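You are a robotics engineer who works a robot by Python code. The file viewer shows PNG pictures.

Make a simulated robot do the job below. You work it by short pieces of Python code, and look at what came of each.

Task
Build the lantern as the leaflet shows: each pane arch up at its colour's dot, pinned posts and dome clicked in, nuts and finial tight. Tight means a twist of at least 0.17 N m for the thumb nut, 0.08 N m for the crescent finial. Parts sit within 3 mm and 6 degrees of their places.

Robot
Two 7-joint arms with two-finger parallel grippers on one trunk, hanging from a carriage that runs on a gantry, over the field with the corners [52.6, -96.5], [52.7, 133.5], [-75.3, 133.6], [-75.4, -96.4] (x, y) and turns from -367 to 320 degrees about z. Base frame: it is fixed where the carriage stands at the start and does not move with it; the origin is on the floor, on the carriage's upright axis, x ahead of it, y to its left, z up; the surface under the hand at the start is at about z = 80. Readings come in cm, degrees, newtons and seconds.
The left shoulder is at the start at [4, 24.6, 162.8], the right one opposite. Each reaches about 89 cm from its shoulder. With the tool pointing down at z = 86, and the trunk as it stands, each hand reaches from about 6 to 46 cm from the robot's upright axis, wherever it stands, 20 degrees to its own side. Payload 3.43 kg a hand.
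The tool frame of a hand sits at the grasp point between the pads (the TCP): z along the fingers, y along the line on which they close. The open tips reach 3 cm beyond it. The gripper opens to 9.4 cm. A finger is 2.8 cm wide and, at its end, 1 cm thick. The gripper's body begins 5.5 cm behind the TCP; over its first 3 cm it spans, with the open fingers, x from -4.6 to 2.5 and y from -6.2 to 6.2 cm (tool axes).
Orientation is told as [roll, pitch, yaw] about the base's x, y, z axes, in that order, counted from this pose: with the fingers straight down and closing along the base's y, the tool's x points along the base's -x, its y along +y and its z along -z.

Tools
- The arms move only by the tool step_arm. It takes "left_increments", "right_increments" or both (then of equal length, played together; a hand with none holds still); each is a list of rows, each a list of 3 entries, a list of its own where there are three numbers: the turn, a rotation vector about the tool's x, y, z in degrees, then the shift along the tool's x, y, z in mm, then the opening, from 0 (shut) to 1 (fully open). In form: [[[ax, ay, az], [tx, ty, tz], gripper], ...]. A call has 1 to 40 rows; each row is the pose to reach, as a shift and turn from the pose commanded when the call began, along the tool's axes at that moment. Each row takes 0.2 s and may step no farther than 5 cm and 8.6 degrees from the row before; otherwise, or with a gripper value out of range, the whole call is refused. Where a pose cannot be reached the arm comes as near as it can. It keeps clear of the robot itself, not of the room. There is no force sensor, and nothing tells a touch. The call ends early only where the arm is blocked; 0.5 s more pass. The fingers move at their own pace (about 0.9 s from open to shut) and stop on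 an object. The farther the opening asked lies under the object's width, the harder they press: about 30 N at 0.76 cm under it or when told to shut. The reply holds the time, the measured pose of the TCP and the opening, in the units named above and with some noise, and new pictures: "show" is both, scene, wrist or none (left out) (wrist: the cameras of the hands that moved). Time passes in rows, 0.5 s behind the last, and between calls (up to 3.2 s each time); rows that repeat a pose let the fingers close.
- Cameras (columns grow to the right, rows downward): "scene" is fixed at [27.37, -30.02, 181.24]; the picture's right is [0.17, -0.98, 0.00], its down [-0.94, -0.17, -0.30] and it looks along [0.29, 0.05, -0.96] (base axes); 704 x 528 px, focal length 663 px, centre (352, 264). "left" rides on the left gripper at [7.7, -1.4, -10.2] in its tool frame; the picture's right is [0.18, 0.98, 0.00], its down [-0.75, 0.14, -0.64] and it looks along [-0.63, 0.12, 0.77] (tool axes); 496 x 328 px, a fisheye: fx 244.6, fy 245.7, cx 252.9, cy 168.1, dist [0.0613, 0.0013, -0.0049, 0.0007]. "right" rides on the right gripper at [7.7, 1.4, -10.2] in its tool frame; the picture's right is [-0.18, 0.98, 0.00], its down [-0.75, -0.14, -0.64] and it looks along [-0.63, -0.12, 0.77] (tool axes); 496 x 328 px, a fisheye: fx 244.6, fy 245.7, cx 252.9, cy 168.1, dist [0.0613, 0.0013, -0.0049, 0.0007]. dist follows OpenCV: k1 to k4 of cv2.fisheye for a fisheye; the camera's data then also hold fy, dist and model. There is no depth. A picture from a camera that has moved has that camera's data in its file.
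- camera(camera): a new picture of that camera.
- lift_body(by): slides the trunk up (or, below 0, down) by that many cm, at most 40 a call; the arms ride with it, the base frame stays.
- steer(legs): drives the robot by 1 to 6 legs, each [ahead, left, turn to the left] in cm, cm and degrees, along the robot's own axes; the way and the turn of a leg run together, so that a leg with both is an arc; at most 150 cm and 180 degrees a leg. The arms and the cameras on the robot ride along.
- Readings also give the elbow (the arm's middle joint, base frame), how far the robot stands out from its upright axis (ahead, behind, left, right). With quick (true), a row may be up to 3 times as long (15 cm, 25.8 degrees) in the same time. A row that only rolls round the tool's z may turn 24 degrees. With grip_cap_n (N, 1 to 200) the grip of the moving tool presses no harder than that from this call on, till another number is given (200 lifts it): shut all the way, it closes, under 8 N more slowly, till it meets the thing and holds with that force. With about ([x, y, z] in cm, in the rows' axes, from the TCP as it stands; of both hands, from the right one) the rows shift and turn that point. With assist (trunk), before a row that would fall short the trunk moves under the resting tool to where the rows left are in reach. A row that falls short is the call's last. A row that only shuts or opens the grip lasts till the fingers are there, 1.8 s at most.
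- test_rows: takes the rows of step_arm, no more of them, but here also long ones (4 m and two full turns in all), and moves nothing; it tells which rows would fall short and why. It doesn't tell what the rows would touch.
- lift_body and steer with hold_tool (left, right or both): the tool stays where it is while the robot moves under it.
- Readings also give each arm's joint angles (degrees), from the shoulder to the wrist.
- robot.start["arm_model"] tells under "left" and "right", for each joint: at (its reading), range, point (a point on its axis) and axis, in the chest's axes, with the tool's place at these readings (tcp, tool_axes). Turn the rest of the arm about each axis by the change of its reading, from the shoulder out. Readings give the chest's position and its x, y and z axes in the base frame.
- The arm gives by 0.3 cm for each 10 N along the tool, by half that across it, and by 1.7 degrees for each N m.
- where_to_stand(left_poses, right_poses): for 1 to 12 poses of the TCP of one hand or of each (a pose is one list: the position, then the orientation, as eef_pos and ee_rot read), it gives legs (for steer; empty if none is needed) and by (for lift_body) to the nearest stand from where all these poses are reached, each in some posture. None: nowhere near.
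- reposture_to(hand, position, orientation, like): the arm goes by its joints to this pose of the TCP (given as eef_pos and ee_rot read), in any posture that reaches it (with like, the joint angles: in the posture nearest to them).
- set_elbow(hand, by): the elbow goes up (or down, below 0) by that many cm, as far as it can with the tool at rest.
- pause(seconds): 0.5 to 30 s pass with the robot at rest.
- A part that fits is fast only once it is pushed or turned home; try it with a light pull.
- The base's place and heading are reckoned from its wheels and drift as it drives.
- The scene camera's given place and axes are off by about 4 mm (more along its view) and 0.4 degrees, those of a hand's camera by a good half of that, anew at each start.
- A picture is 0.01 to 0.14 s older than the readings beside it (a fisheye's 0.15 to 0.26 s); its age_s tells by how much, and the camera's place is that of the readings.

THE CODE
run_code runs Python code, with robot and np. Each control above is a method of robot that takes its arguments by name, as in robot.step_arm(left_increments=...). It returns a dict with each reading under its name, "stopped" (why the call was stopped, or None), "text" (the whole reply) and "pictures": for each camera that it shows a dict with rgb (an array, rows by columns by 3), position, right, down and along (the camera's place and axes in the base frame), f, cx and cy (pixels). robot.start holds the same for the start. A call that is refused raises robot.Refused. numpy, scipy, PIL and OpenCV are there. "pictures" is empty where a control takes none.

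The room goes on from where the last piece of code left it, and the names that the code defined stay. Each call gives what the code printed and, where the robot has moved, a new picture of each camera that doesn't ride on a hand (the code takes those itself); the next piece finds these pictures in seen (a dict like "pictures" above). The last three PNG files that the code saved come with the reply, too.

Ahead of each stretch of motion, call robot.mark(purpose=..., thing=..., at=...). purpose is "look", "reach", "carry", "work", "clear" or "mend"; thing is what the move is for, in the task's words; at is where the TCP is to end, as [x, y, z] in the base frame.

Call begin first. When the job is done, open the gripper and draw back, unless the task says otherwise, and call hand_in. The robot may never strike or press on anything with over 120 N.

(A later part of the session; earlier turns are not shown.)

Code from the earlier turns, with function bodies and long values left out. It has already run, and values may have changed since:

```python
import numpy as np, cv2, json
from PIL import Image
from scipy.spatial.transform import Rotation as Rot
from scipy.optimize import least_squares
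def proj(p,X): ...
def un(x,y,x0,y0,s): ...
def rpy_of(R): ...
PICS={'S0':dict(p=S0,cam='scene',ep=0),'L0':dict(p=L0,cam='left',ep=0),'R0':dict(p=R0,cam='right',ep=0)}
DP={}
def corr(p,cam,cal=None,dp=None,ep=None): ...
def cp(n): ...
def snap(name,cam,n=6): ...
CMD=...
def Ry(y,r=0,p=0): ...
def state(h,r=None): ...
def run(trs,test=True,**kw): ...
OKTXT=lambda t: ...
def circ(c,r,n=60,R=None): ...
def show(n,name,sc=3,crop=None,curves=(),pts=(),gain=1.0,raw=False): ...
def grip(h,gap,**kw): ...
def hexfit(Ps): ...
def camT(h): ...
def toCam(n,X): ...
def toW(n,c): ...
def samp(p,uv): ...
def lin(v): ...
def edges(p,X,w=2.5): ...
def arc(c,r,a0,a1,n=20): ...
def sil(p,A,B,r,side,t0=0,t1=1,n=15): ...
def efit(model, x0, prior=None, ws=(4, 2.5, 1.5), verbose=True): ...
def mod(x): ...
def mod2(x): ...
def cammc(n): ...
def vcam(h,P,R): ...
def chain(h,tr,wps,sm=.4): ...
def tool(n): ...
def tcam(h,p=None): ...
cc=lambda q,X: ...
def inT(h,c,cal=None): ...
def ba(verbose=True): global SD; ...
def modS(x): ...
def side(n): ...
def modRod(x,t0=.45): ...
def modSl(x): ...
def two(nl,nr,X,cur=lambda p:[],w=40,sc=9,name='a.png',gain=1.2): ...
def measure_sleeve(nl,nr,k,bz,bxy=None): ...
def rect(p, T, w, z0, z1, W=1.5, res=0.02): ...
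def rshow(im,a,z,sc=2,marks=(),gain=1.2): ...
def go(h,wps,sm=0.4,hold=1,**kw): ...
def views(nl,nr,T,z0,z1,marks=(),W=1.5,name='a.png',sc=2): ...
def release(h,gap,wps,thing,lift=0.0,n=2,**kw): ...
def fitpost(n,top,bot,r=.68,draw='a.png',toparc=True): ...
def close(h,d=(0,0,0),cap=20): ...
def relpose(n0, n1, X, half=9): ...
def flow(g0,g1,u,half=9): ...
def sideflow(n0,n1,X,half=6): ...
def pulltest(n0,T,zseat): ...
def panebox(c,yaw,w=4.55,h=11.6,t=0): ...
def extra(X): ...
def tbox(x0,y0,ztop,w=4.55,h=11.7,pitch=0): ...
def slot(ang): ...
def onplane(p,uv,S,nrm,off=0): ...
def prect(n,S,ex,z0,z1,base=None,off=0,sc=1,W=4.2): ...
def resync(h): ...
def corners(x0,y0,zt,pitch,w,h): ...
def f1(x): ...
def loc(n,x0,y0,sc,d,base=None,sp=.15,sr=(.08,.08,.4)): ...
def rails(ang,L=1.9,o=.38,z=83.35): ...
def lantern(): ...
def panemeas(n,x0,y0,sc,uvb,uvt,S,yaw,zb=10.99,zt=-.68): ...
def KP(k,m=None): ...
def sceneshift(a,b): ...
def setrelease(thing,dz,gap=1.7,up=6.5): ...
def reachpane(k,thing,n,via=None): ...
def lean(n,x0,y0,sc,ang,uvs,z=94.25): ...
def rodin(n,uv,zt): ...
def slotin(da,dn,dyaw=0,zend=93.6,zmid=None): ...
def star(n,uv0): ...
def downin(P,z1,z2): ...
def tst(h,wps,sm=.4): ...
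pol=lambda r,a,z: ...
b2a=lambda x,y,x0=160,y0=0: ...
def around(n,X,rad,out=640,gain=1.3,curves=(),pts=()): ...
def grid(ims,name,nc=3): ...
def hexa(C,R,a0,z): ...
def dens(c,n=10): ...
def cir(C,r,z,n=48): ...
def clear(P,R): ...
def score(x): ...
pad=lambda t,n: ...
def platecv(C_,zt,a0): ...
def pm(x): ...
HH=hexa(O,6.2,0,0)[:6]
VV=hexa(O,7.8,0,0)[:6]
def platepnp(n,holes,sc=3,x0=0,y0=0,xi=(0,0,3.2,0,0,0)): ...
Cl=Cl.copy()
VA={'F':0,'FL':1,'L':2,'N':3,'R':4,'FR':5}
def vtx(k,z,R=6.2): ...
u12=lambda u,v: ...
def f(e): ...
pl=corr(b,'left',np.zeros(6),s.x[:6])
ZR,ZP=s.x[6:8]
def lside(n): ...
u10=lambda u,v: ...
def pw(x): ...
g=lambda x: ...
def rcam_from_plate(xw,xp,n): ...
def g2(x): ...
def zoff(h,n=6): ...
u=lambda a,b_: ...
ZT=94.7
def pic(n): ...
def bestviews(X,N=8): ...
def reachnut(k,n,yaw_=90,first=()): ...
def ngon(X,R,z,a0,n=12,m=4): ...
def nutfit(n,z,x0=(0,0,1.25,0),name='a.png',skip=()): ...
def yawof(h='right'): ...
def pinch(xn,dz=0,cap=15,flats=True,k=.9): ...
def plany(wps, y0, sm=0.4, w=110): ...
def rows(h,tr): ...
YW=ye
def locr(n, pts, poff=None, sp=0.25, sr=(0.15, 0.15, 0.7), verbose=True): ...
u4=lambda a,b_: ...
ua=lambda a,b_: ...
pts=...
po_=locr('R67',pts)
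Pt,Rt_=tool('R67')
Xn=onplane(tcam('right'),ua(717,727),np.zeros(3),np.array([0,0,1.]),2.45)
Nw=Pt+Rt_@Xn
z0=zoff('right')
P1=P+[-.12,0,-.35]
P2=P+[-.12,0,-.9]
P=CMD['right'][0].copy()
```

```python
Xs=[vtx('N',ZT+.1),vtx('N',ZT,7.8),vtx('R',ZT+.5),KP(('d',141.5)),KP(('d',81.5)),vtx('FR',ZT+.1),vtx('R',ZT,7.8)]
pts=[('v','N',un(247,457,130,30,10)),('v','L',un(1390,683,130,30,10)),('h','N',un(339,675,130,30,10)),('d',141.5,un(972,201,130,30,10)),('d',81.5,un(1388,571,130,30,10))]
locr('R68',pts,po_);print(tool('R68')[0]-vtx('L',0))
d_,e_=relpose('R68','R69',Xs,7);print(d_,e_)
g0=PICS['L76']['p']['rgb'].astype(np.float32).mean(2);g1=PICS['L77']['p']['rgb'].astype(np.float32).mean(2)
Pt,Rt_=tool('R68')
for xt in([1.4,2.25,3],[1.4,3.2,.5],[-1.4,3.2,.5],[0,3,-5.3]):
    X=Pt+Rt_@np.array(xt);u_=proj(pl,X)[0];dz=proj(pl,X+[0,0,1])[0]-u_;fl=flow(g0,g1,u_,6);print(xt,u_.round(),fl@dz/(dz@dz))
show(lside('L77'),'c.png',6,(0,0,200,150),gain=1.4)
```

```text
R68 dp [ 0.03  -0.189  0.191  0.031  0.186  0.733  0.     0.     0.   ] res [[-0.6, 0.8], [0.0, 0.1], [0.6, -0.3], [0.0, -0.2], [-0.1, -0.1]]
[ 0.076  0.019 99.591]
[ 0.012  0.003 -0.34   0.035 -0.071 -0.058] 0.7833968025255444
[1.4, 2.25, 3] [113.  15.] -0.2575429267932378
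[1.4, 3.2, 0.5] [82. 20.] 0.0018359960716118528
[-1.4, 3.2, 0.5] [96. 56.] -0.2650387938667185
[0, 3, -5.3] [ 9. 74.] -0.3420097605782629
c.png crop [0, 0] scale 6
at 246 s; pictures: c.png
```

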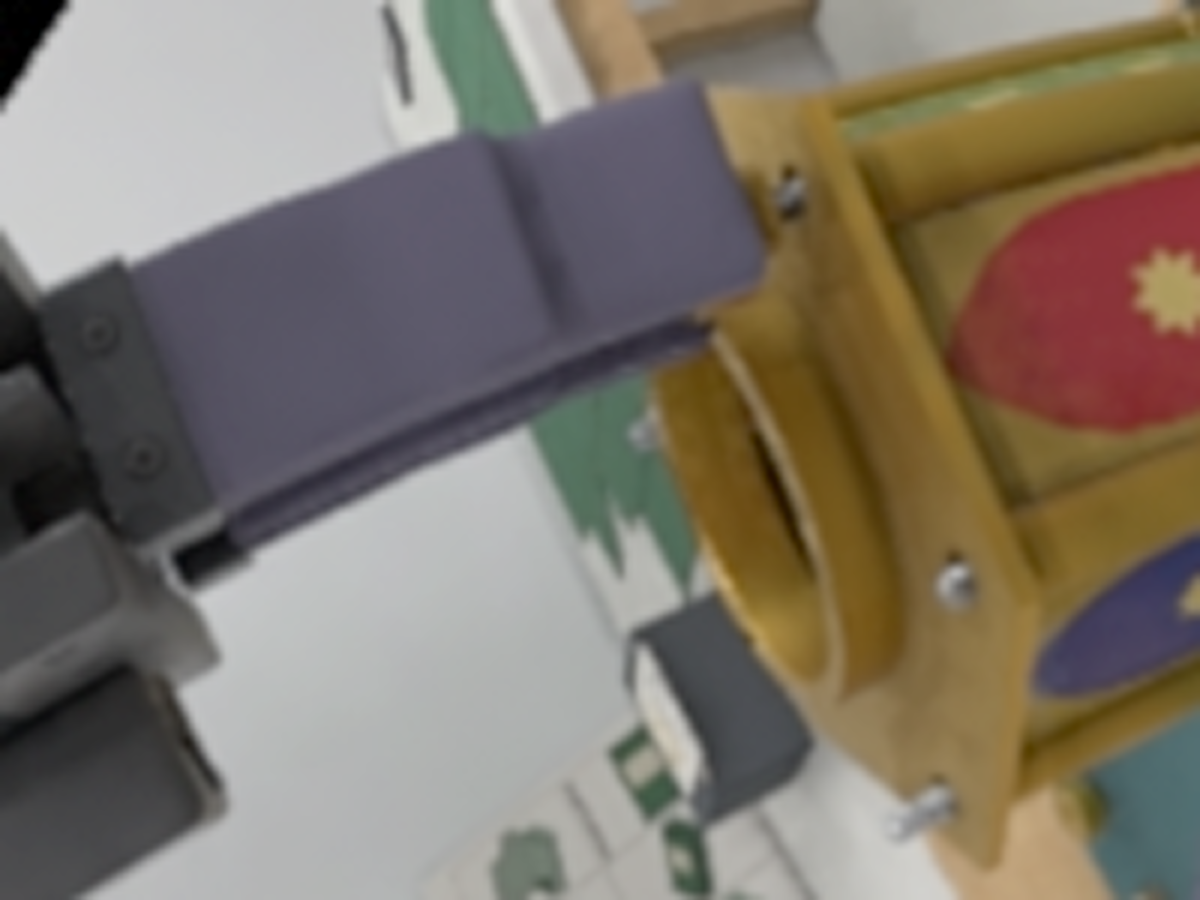

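```python
P=CMD['right'][0].copy()
go('right',[(P+[0,0,-.2],None,None,.9)],hold=1);print(zoff('right'))
snap('L78','left',12);snap('R70','right',12)
DP['R69']=DP['R68']+np.r_[np.array(PICS['R68']['p']['position'])-PICS['R69']['p']['position']+d_[:3],0,0,0]
d_,e_=relpose('R69','R70',Xs,7);print(d_,e_)
def lflow(n0,n1,uv,X,half=7):
    g0=PICS[n0]['p']['rgb'].astype(np.float32).mean(2);g1=PICS[n1]['p']['rgb'].astype(np.float32).mean(2);u_=proj(pl,X)[0];dz=proj(pl,X+[0,0,1])[0]-u_;return flow(g0,g1,np.array(uv,float),half)@dz/(dz@dz)
print(lflow('L77','L78',(17,55),Pt+Rt_@[0,3,-5]),lflow('L77','L78',(24,76),Pt+Rt_@[0,3,-5]))
show('R70','a.png',10,(130,30,300,170),gain=1.4);show(lside('L78'),'c.png',16,(90,10,145,65),gain=1.4)
```

```text
rows 5 t 247.0 stopped None
right cmd [ 47.05  -13.176  99.1  ] [  0.   0. -15.] | meas-cmd [ 0.21   0.166 -0.13 ] [-0.122 -0.071 -0.   ] gap 2.26 q [73.6, -11.6, -129.0, 89.0, -54.3, -15.5, -153.5] chestz 153.48
[ 0.383  0.007 -0.16 ]
[ 0.052  0.037 -0.086  0.018  0.022 -0.181] 0.21210701095276363
-0.0383238055544091 -0.07137443439359194
a.png crop [130, 30] scale 10
c.png crop [90, 10] scale 16
at 247 s; pictures: scene, a.png, c.png
```

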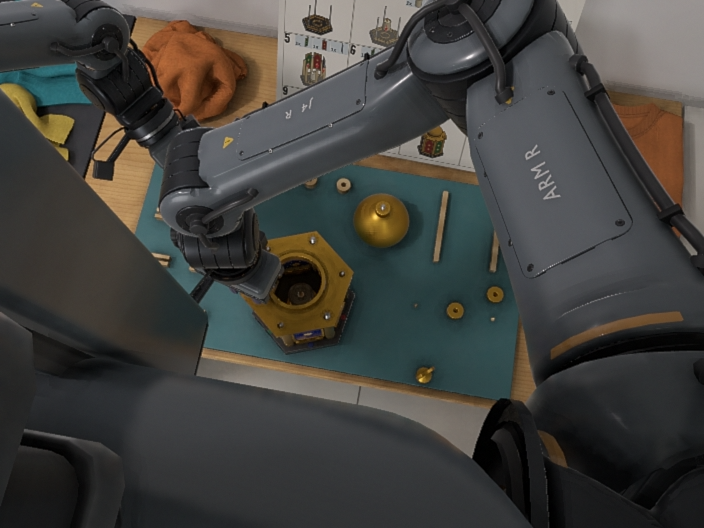

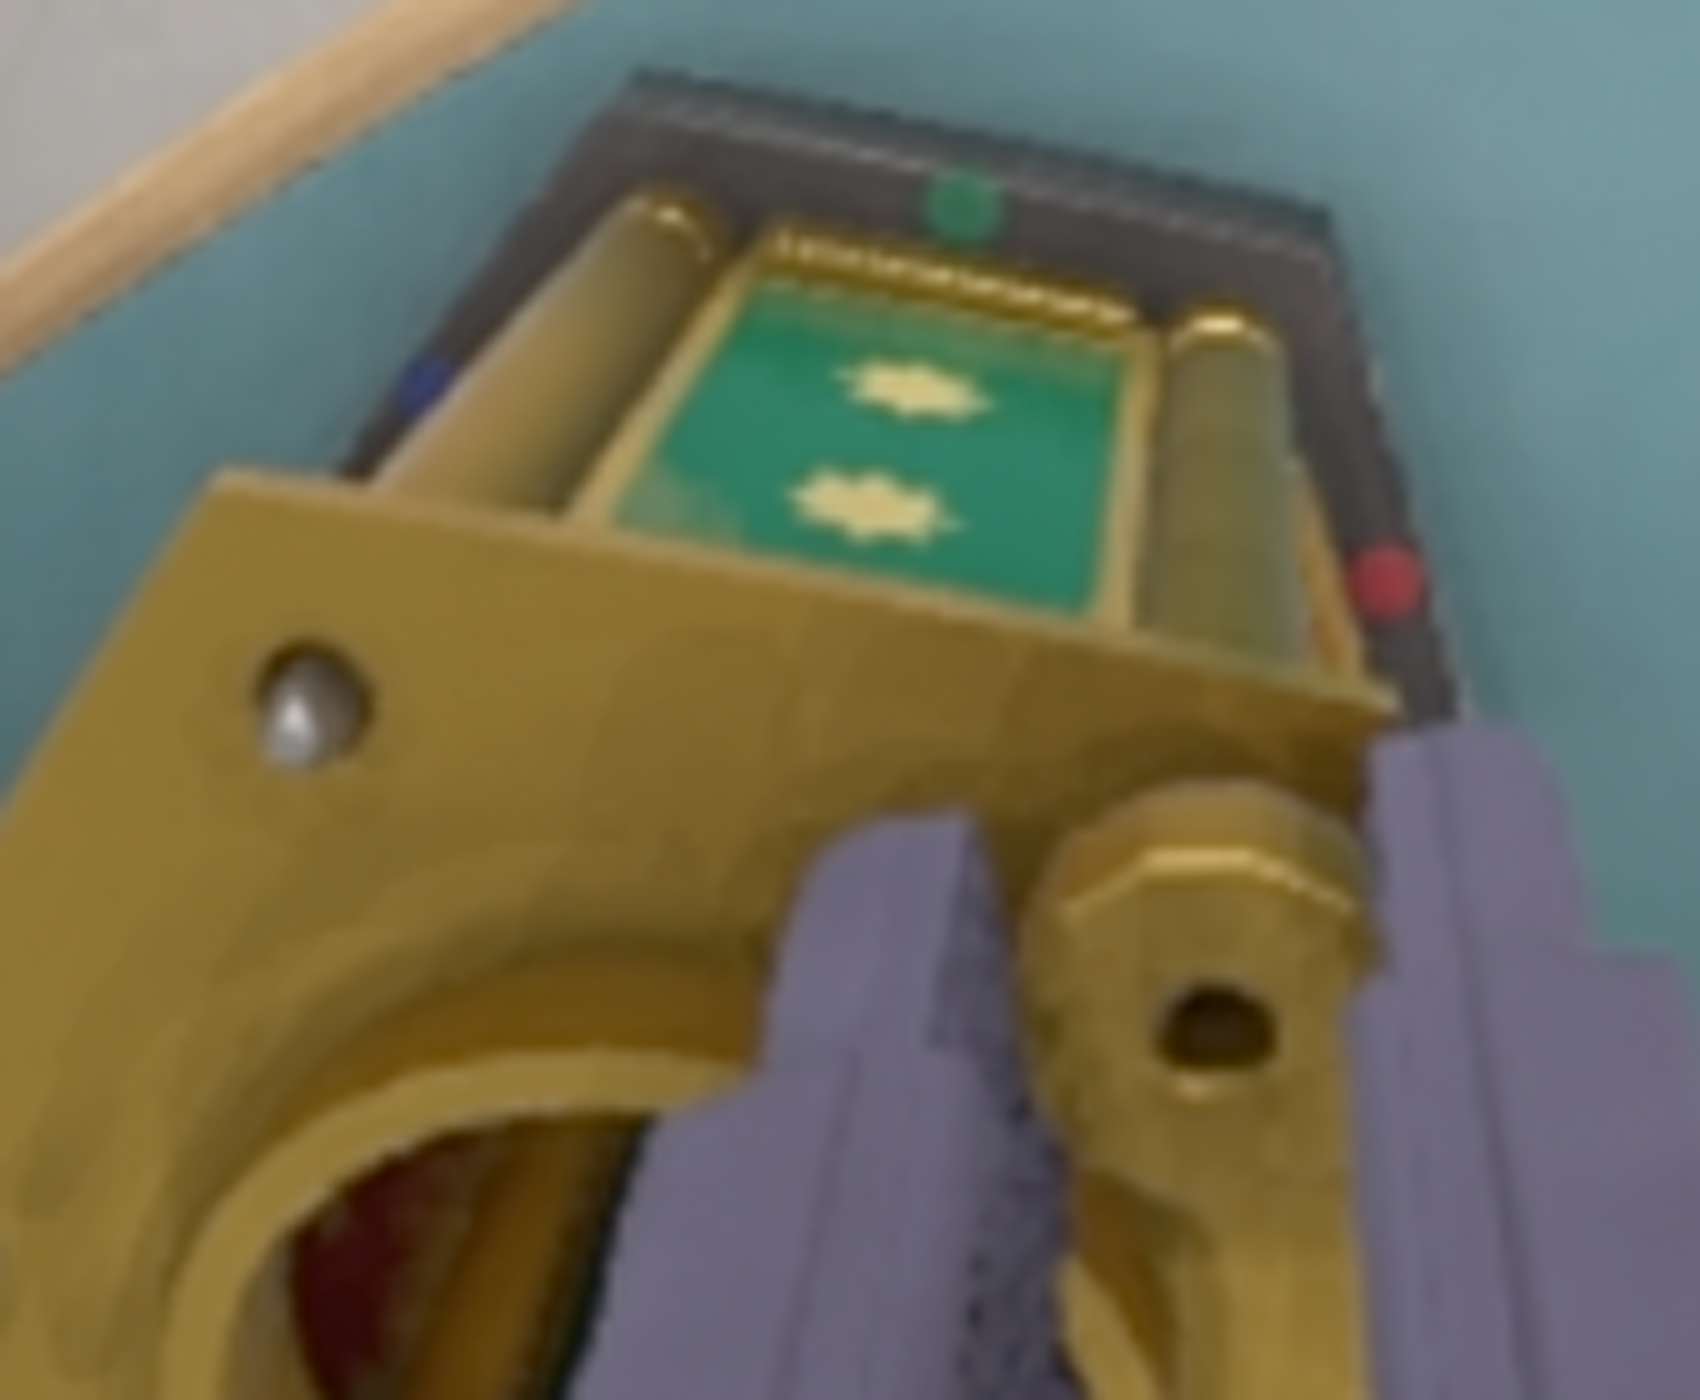

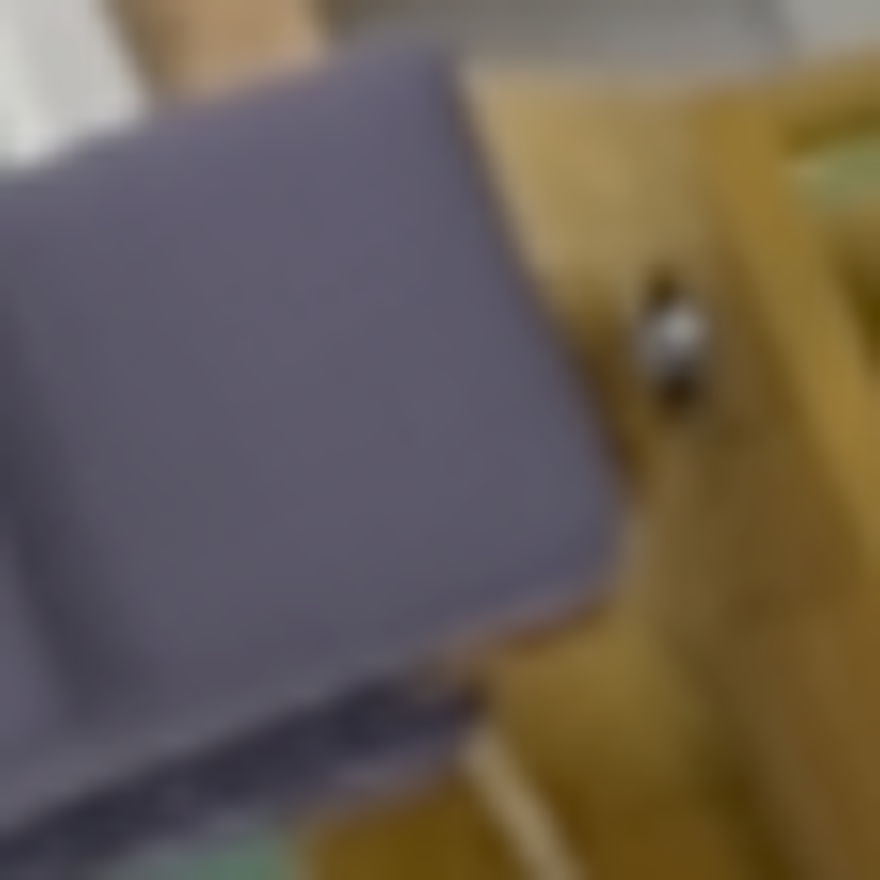

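```python
def gray(n): return PICS[n]['p']['rgb'].astype(np.float32).mean(2)
S81=slot(81.5)[0];S21=slot(21.5)[0]
FE={'dR':KP(('d',81.5)),'dB':KP(('d',21.5)),'corner':vtx('FL',82.5,8.3),'st1':np.r_[S81[:2],86.2],'st2':np.r_[S81[:2],89.2],'stB':np.r_[S21[:2],89.2],'pinFL':vtx('FL',ZP-.2),'rodF':vtx('F',95.5),'vFL':vtx('FL',94.5,7.8),'vF':vtx('F',94.5,7.8)}
def lmove(n0,n1,keys=None,fit=True):
    g0,g1=gray(n0),gray(n1);out={}
    for k,X in FE.items():
        if keys and k not in keys: continue
        u_=proj(pl,X)[0];out[k]=flow(g0,g1,u_,6)
    bg=[flow(g0,g1,np.array(u_,float),9) for u_ in[(408,85),(440,40),(247,120)]]
    print(n0,n1,{k:np.round(v,2).tolist() for k,v in out.items()},'bg',np.round(bg,2).tolist())
    return out
for a,b_ in[('L74','L75'),('L75','L76'),('L76','L77'),('L77','L78')]: lmove(a,b_)
X=vtx('FL',95);print('px per cm',[(proj(pl,X+e)-proj(pl,X))[0].round(1).tolist() for e in np.eye(3)])
show('L78','a.png',3,gain=1.2,pts=[])
```

```text
L74 L75 {'dR': [-0.02, 0.11], 'dB': [0.69, -0.23], 'corner': [0.04, 0.13], 'st1': [0.02, 0.05], 'st2': [0.02, 0.03], 'stB': [0.04, 0.02], 'pinFL': [0.01, 0.03], 'rodF': [0.01, 0.03], 'vFL': [-0.19, 0.17], 'vF': [0.08, -0.12]} bg [[0.03, -0.03], [0.05, 0.01], [0.08, 0.15]]
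L75 L76 {'dR': [-0.01, -0.07], 'dB': [-1.08, 0.57], 'corner': [-0.05, -0.2], 'st1': [-0.06, -0.1], 'st2': [-0.04, -0.07], 'stB': [-0.06, -0.09], 'pinFL': [-0.04, 0.0], 'rodF': [-0.02, -0.08], 'vFL': [-0.01, -0.12], 'vF': [-0.05, -0.06]} bg [[-0.11, 0.02], [-0.05, -0.15], [0.04, -0.12]]
L76 L77 {'dR': [-0.13, -0.21], 'dB': [5.89, -10.37], 'corner': [-0.18, -0.32], 'st1': [-0.13, -0.3], 'st2': [-0.17, -0.38], 'stB': [-0.21, -0.4], 'pinFL': [-0.25, -0.65], 'rodF': [-0.13, -0.33], 'vFL': [-0.09, -0.36], 'vF': [-0.15, -0.19]} bg [[-0.37, -0.51], [-0.42, -0.58], [0.07, 0.15]]
L77 L78 {'dR': [-0.18, -0.53], 'dB': [0.53, -0.78], 'corner': [0.07, -0.3], 'st1': [-0.01, -0.4], 'st2': [-0.11, -0.52], 'stB': [0.11, -0.32], 'pinFL': [-0.34, -0.28], 'rodF': [-0.0, 0.0], 'vFL': [-0.07, -0.17], 'vF': [0.03, -0.13]} bg [[0.43, 0.0], [0.31, 0.19], [-0.07, -0.1]]
px per cm [[5.3, 10.1], [2.8, -3.9], [-10.0, 4.6]]
a.png crop [0, 0] scale 3
at 247 s; pictures: a.png
```

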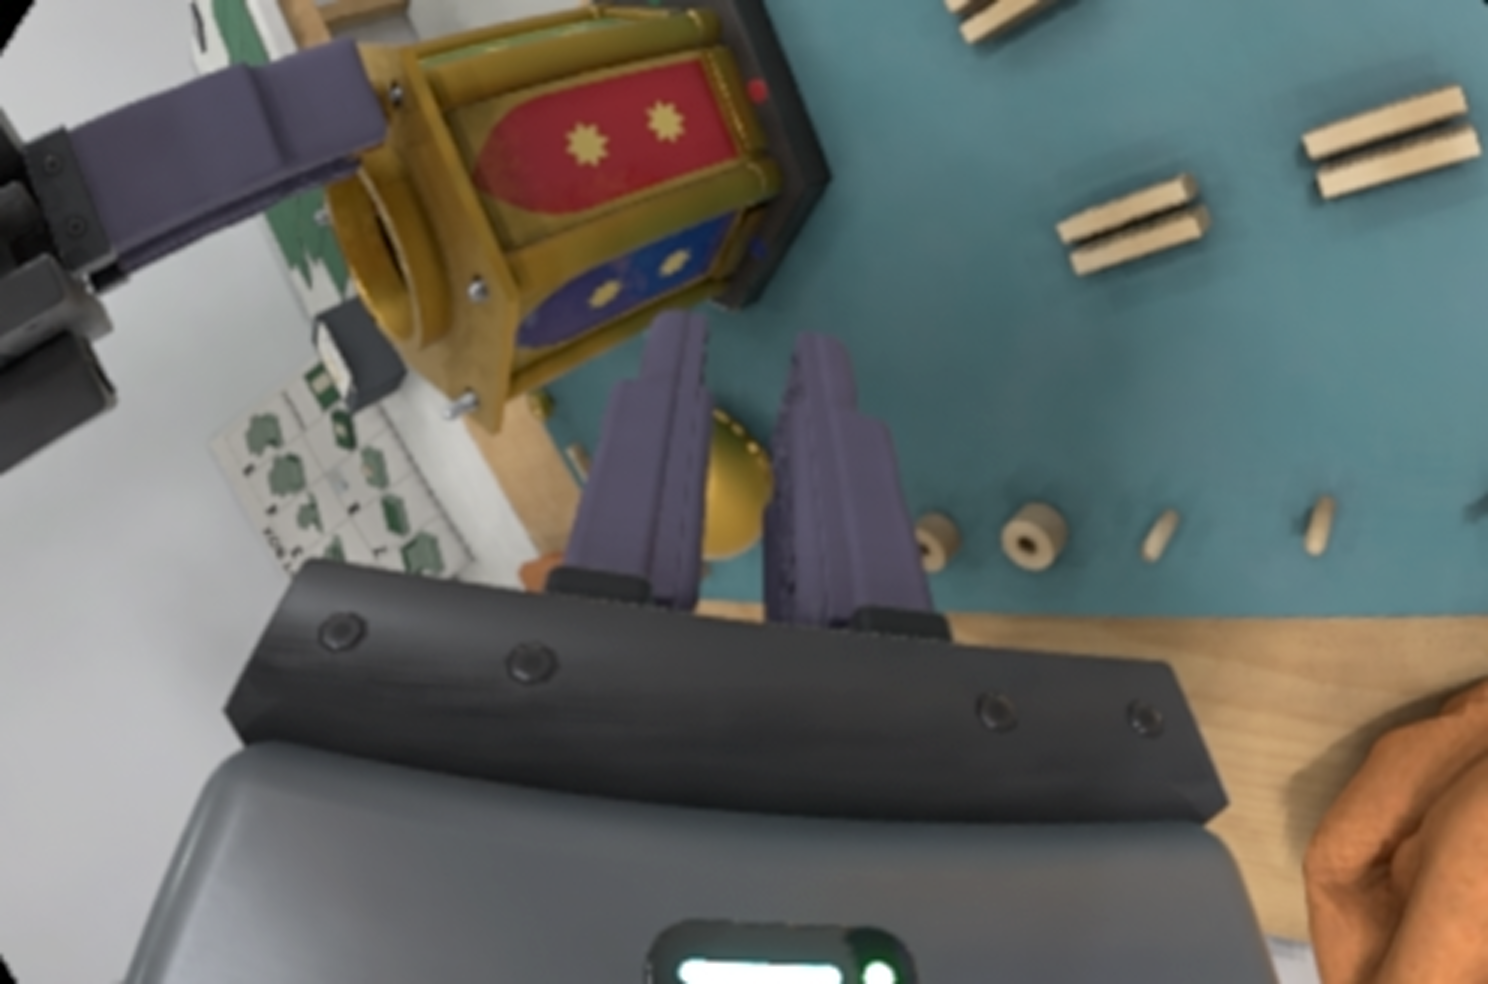

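```python
def turn(dy,dz=0,e=(0,0),w=90,gap=None,hold=1,dxy=(0,0),sm=.4,cap=None,pre=(),run_=True):
    global YW
    P,R,g=CMD['right'];e=np.array([e[0],e[1],0.]);A=P+R@e;T=abs(dy)/w;n=max(1,int(np.ceil((T+sm)/.2-.05)));T=max(n*.2-sm,1e-3);tr=list(pre)
    for i in range(1,n+1):
        s=np.clip((i*.2-np.linspace(0,sm,21))/T,0,1).mean() if i<n else 1.;R_=Ry(YW+dy*s)
        tr.append((A-R_@e+np.array([dxy[0],dxy[1],dz])*s,R_,g if gap is None else gap))
    tr+=[tr[-1]]*hold
    if not run_: return tr
    kw={} if cap is None else dict(grip_cap_n=cap)
    r=run({'right':tr},quick=True,**kw);YW+=dy;return r
robot.mark(purpose='work',thing='thumb nut',at=CMD['right'][0].tolist())
turn(-120,e=(.06,0),w=80,dxy=(.04,0))
snap('L79','left',12);snap('R71','right',12);lmove('L78','L79')
show('R71','a.png',4,(60,0,430,220),gain=1.4);show(lside('L79'),'c.png',16,(80,0,145,65),gain=1.4)
```

```text
rows 11 t 249.4 stopped None
right cmd [ 46.99  -13.203  99.1  ] [   0.    0. -135.] | meas-cmd [ 0.45  -0.007  0.   ] [ 0.282 -0.425 -0.1  ] gap 2.25 q [55.7, -1.0, -106.2, 85.5, -71.4, -33.2, -48.8] chestz 153.47
L78 L79 {'dR': [-0.26, -0.91], 'dB': [-0.51, -0.26], 'corner': [-0.2, -1.16], 'st1': [-0.53, -1.01], 'st2': [-0.39, -1.03], 'stB': [-0.24, -1.03], 'pinFL': [-0.23, -1.38], 'rodF': [-0.87, -1.02], 'vFL': [-0.05, -1.2], 'vF': [-0.36, -0.63]} bg [[-0.91, -0.7], [-0.9, -0.8], [0.83, -1.87]]
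a.png crop [60, 0] scale 4
c.png crop [80, 0] scale 16
at 249 s; pictures: scene, a.png, c.png
```

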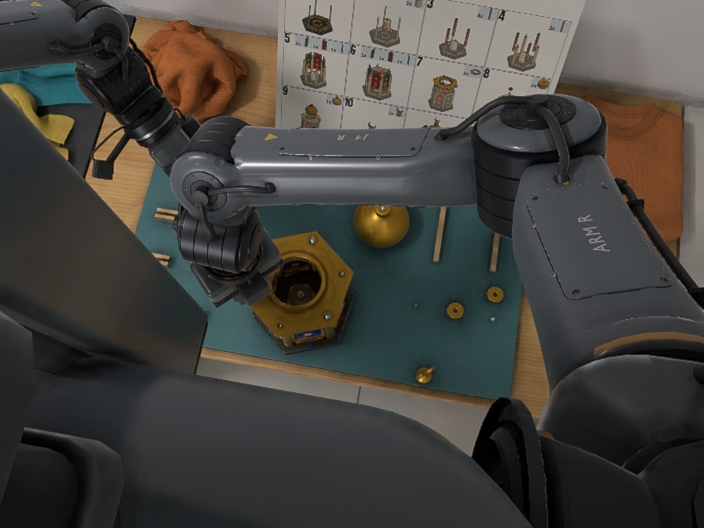

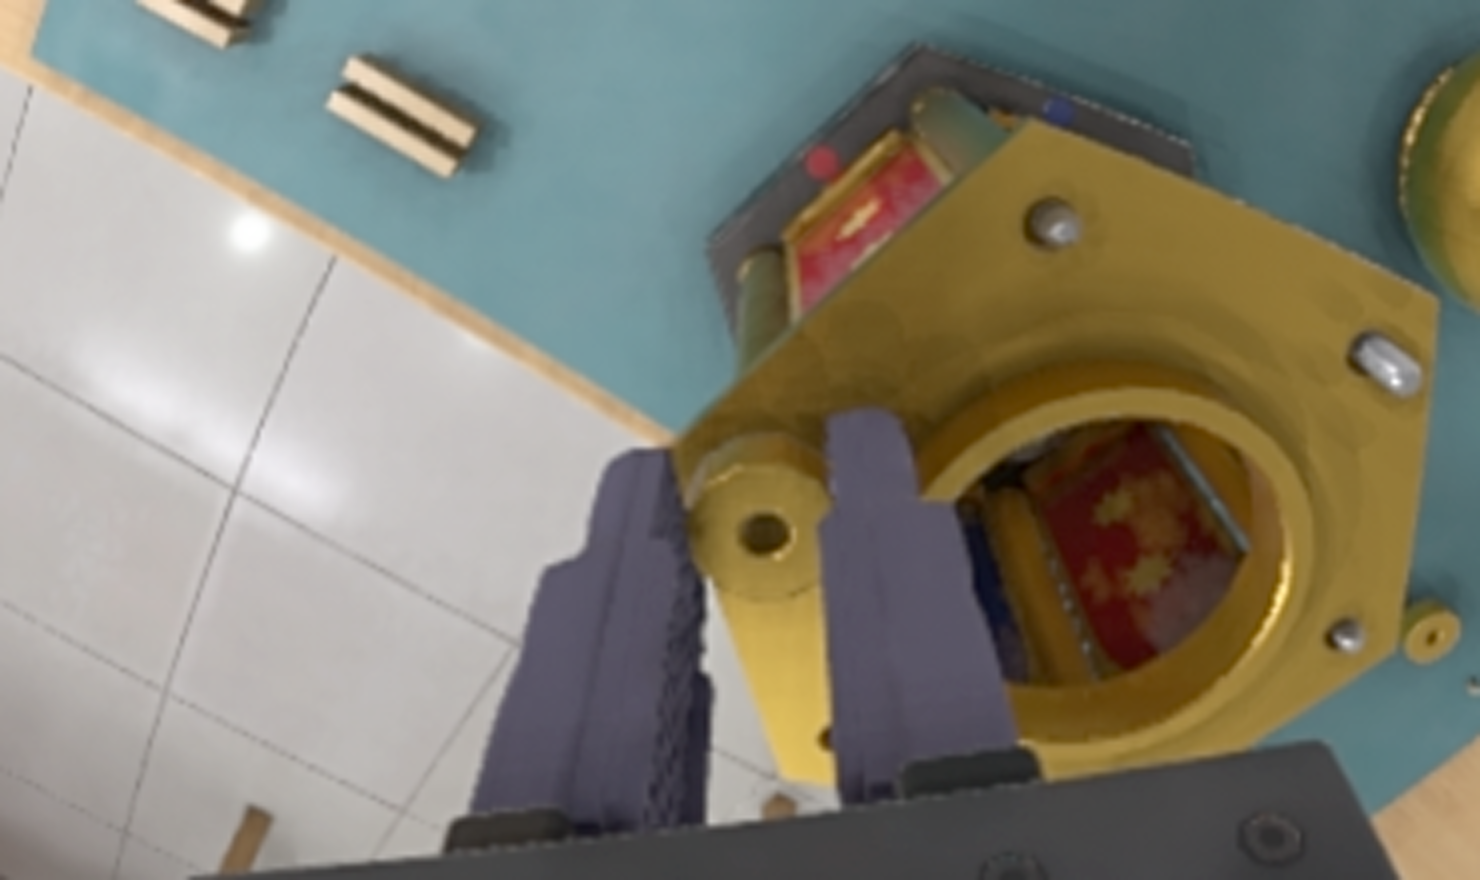

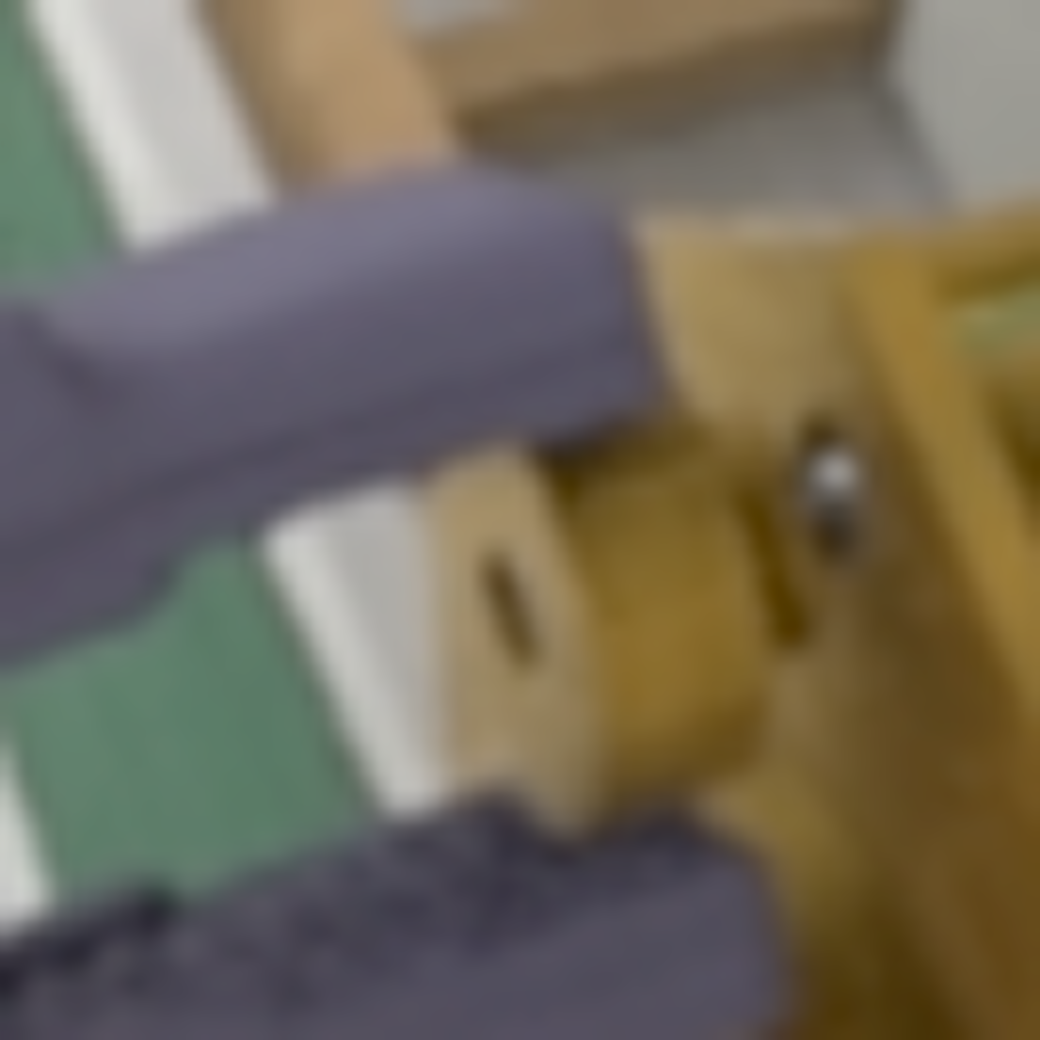

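```python
FK=['dR','corner','st1','st2','stB','pinFL','rodF','vFL','vF']
LREF=dict(n='L74',p=dict(pl))
def lpose(n,ref=None,keys=FK,verbose=True):
    ref=ref or LREF;p0=ref['p'];g0,g1=gray(ref['n']),gray(n);X=np.array([FE[k] for k in keys]);U0=proj(p0,X);U=np.array([u_+flow(g0,g1,u_,6) for u_ in U0])
    c=np.array([Cl[0],Cl[1],88.])
    def cam(e):
        Z=Rot.from_rotvec(np.radians(e[3:])).as_matrix();q=dict(p0);q.update(position=Z@(p0['position']-c)+c+e[:3],right=Z@p0['right'],down=Z@p0['down'],along=Z@p0['along'],rgb=PICS[n]['p']['rgb']);return q
    s=least_squares(lambda e:np.r_[(proj(cam(e),X)-U).ravel()/.15,e[:3]/[.2,.2,.1],e[3:]/[.2,.2,1.5]],np.zeros(6),loss='soft_l1')
    if verbose: print(n,'cam rel lantern',s.x.round(2),'max res',(abs(s.fun[:-6]).max()*.15).round(2))
    return cam(s.x)
def zonaxis(p,uv,A):
    zs=np.arange(94,112,.005);X=np.c_[np.full(len(zs),A[0]),np.full(len(zs),A[1]),zs];d=np.linalg.norm(proj(p,X)-uv,axis=1);i=d.argmin();return round(zs[i],3),round(d[i],2)
q=lpose('L79');print(zonaxis(q,un(510,610,80,0,16),vtx('L',0)))
A=vtx('L',0);zt=zonaxis(q,un(510,610,80,0,16),A)[0]
show(q,'c.png',16,(80,0,145,65),[cir(A,.4,zt),cir(A,1.25,zt),(cir(A,1.25,zt-.95),1),(cir(A,.7,zt-1.5),3),(cir(A,.39,ZT),2)],gain=1.4)
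pts=[('v','FL',u4(1030,120)),('v','F',u4(1440,300)),('h','FL',u4(1052,221)),('p','FL',u4(1058,229)),('r','F',u4(1405,378)),('h','F',u4(1372,355)),('h','FR',u4(1345,635)),('d',81.5,u4(822,163)),('d',21.5,u4(1059,110))]
locr('R71',pts,po_);Pt,Rt_=tool('R71');print(Pt-A,rpy_of(Rt_));print('nut z by right cam',zonaxis(cp('R71'),u4(766,533),A));print(onplane(tcam('right'),u4(766,533),np.zeros(3),np.array([0,0,1.]),2.45))
```

```text
L79 cam rel lantern [ 0.16 -0.07 -0.03  0.14 -0.09 -0.23] max res 0.52
(np.float64(96.65), np.float64(0.07))
c.png crop [80, 0] scale 16
R71 dp [-0.139 -0.21  -0.142  0.226  0.159  2.087  0.     0.     0.   ] res [[0.2, -0.7], [0.1, -0.8], [-1.1, 0.4], [0.4, 0.8], [0.5, 1.4], [-0.8, -0.9], [-0.2, -0.3], [-0.3, -0.0], [0.1, 0.5]]
[ 0.063 -0.199 98.881] [  -0.156    0.383 -132.949]
nut z by right cam (np.float64(96.46), np.float64(2.18))
[ 0.042 -0.052  2.45 ]
at 249 s; pictures: c.png
```

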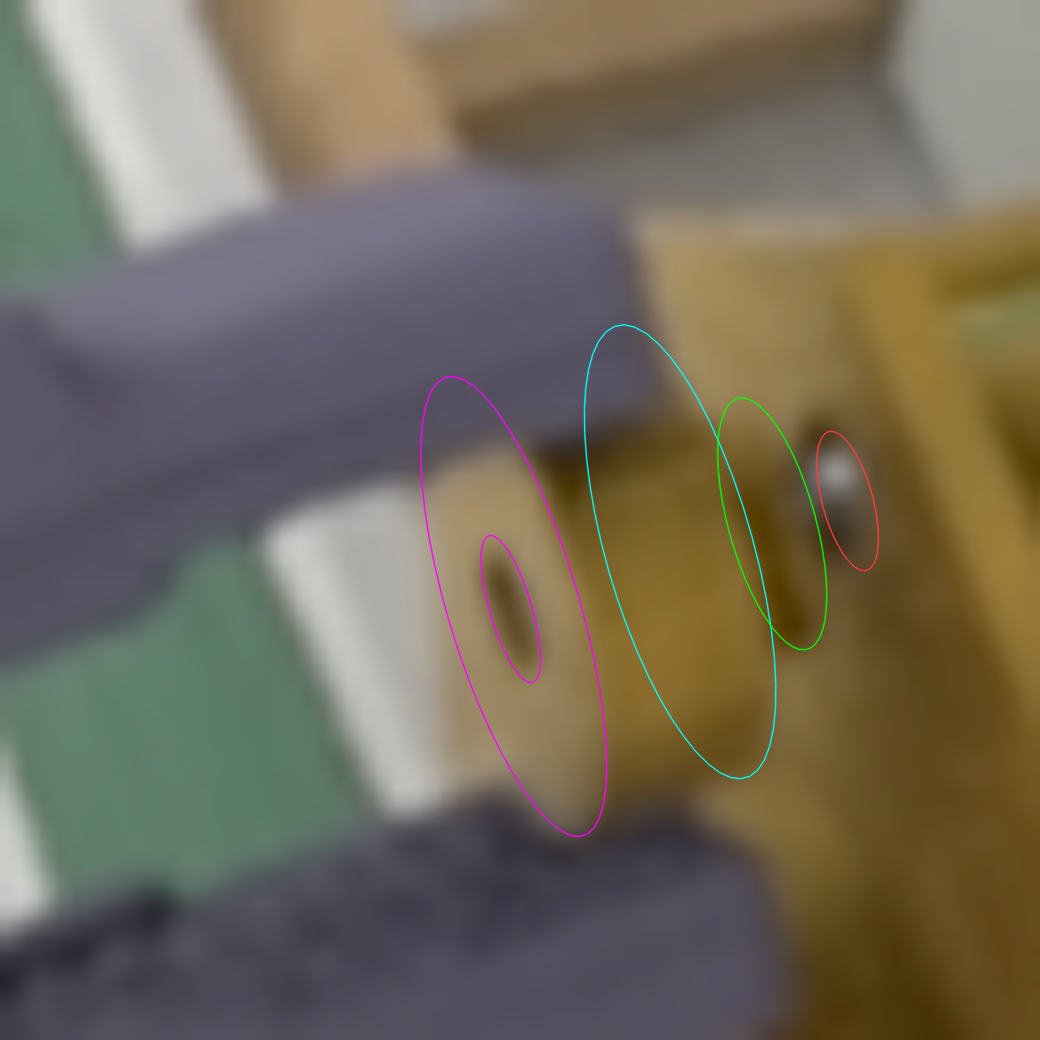

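```python
turn(-195,e=(.04,0),w=90,dxy=(.05,0),hold=2)
snap('L80','left',12);snap('R72','right',12);q=lpose('L80')
show('R72','a.png',4,(60,0,430,220),gain=1.4);show(q,'c.png',16,(80,0,145,65),gain=1.4)
```

```text
rows 15 t 252.4 stopped None
right cmd [ 47.103 -13.154  99.1  ] [ 0.  0. 30.] | meas-cmd [ 0.427  0.124 -0.17 ] [ 0.112 -0.397 -0.5  ] gap 2.25 q [52.4, -0.2, -102.1, 84.3, -73.8, -36.5, 144.0] chestz 153.58
L80 cam rel lantern [ 0.18 -0.12 -0.06  0.18 -0.08 -0.49] max res 0.85
a.png crop [60, 0] scale 4
c.png crop [80, 0] scale 16
at 252 s; pictures: scene, a.png, c.png
```

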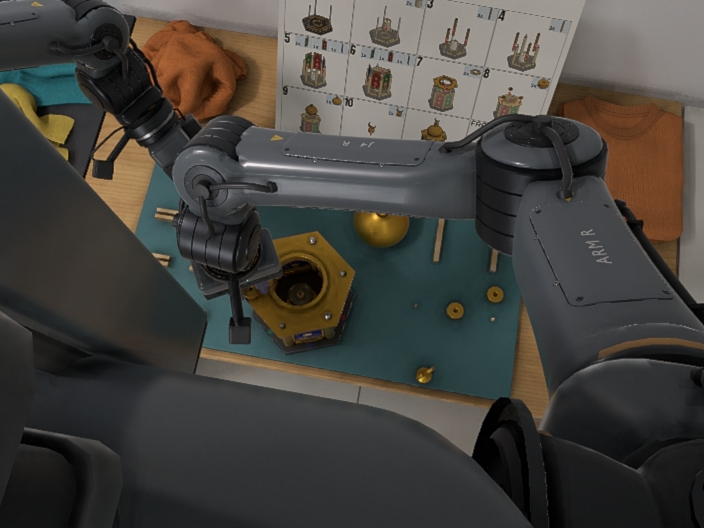

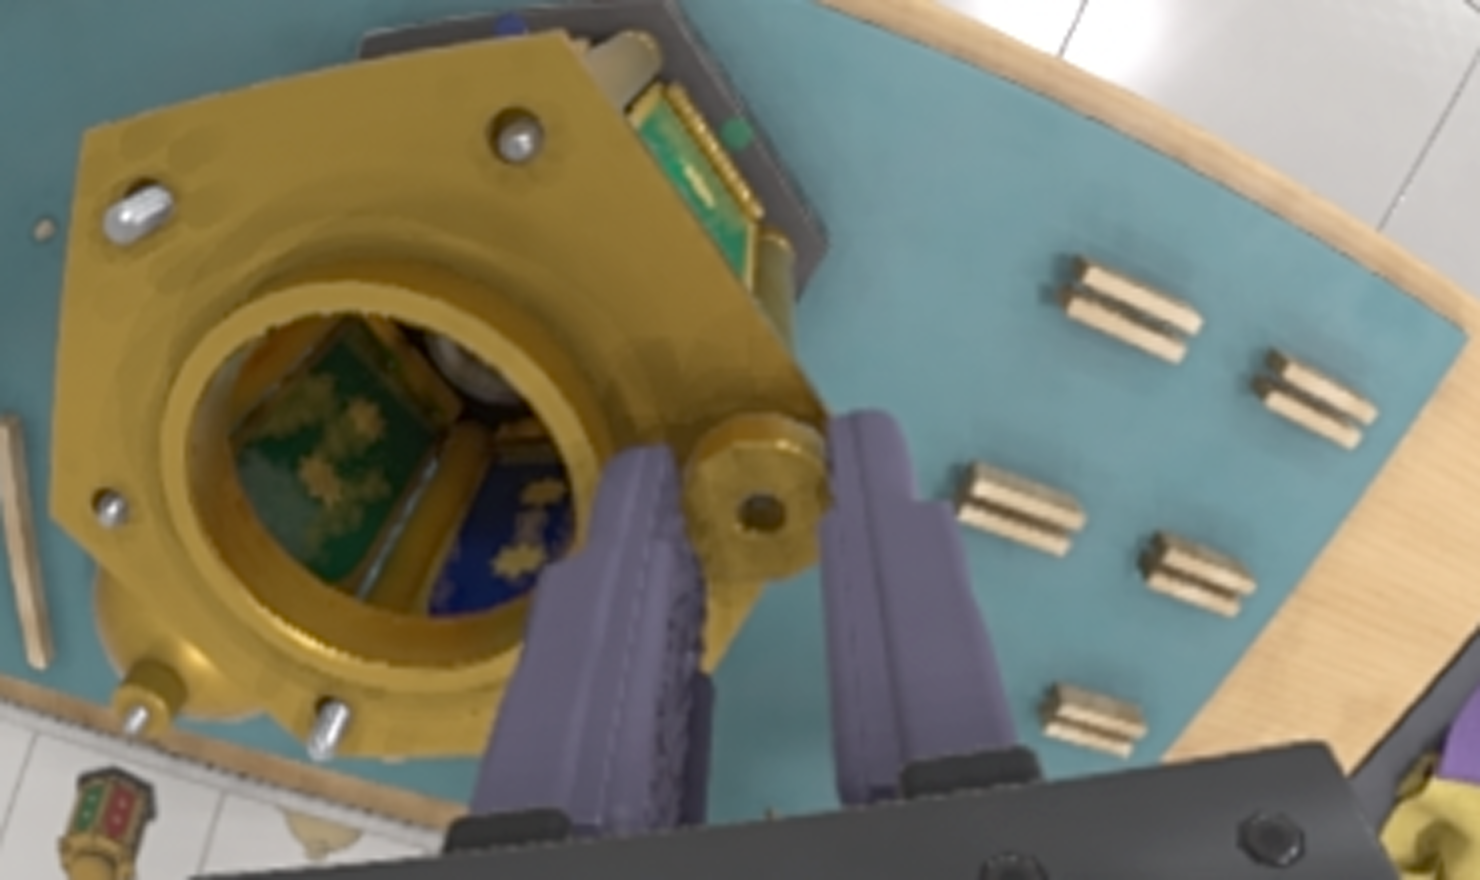

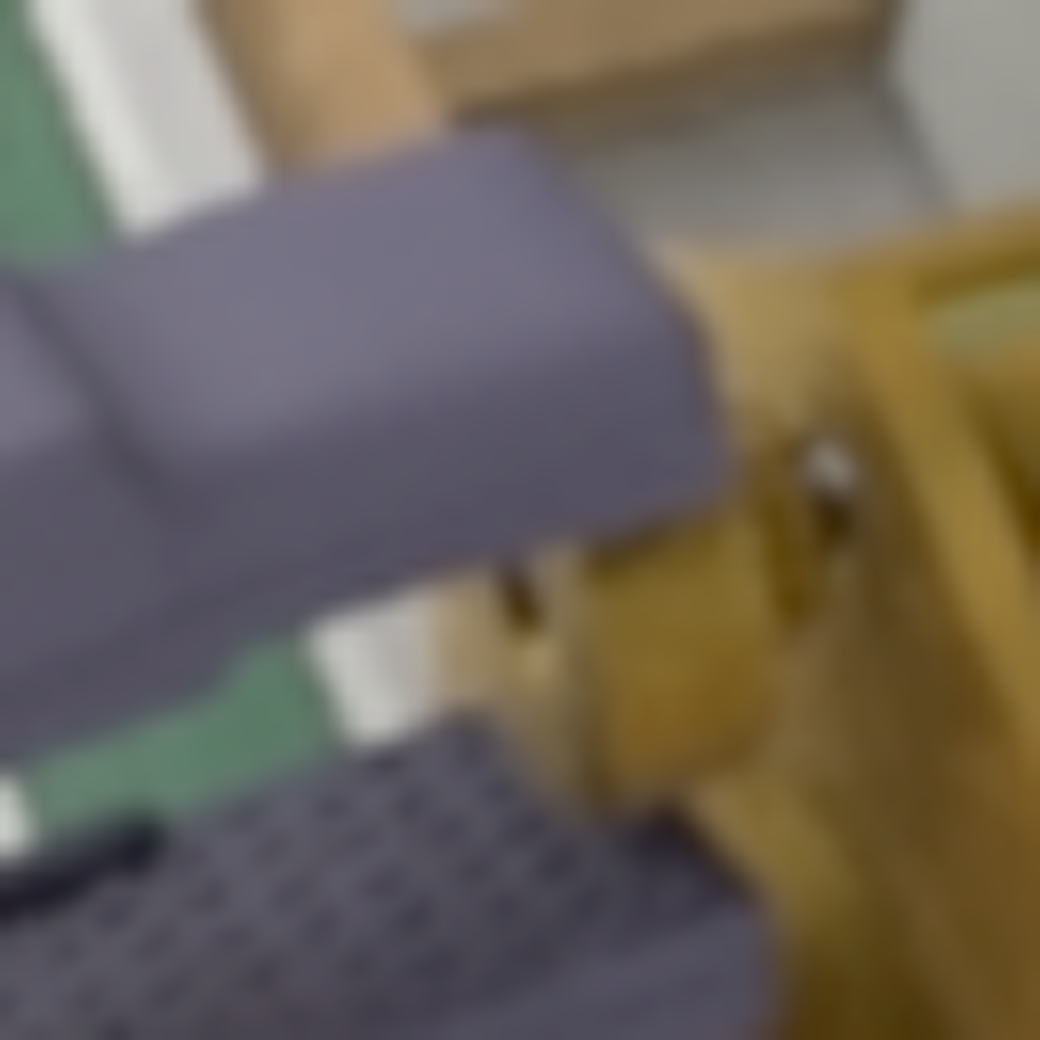

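```python
print(zonaxis(q,un(515,585,80,0,16),A))
show('R72','a.png',8,(60,0,290,200),gain=1.4)
ims=[show(tcam('right',PICS[n]['p']),None,10,(215,90,290,165),gain=1.5) for n in('R70','R71','R72')];Image.fromarray(np.hstack(ims)).save('b.png')
ims=[show(lside(n),None,7,(80,0,190,150),gain=1.4) for n in('L74','L79','L80')];Image.fromarray(np.hstack(ims)).save('c.png')
```

```text
(np.float64(96.56), np.float64(0.61))
a.png crop [60, 0] scale 8
at 252 s; pictures: a.png
```

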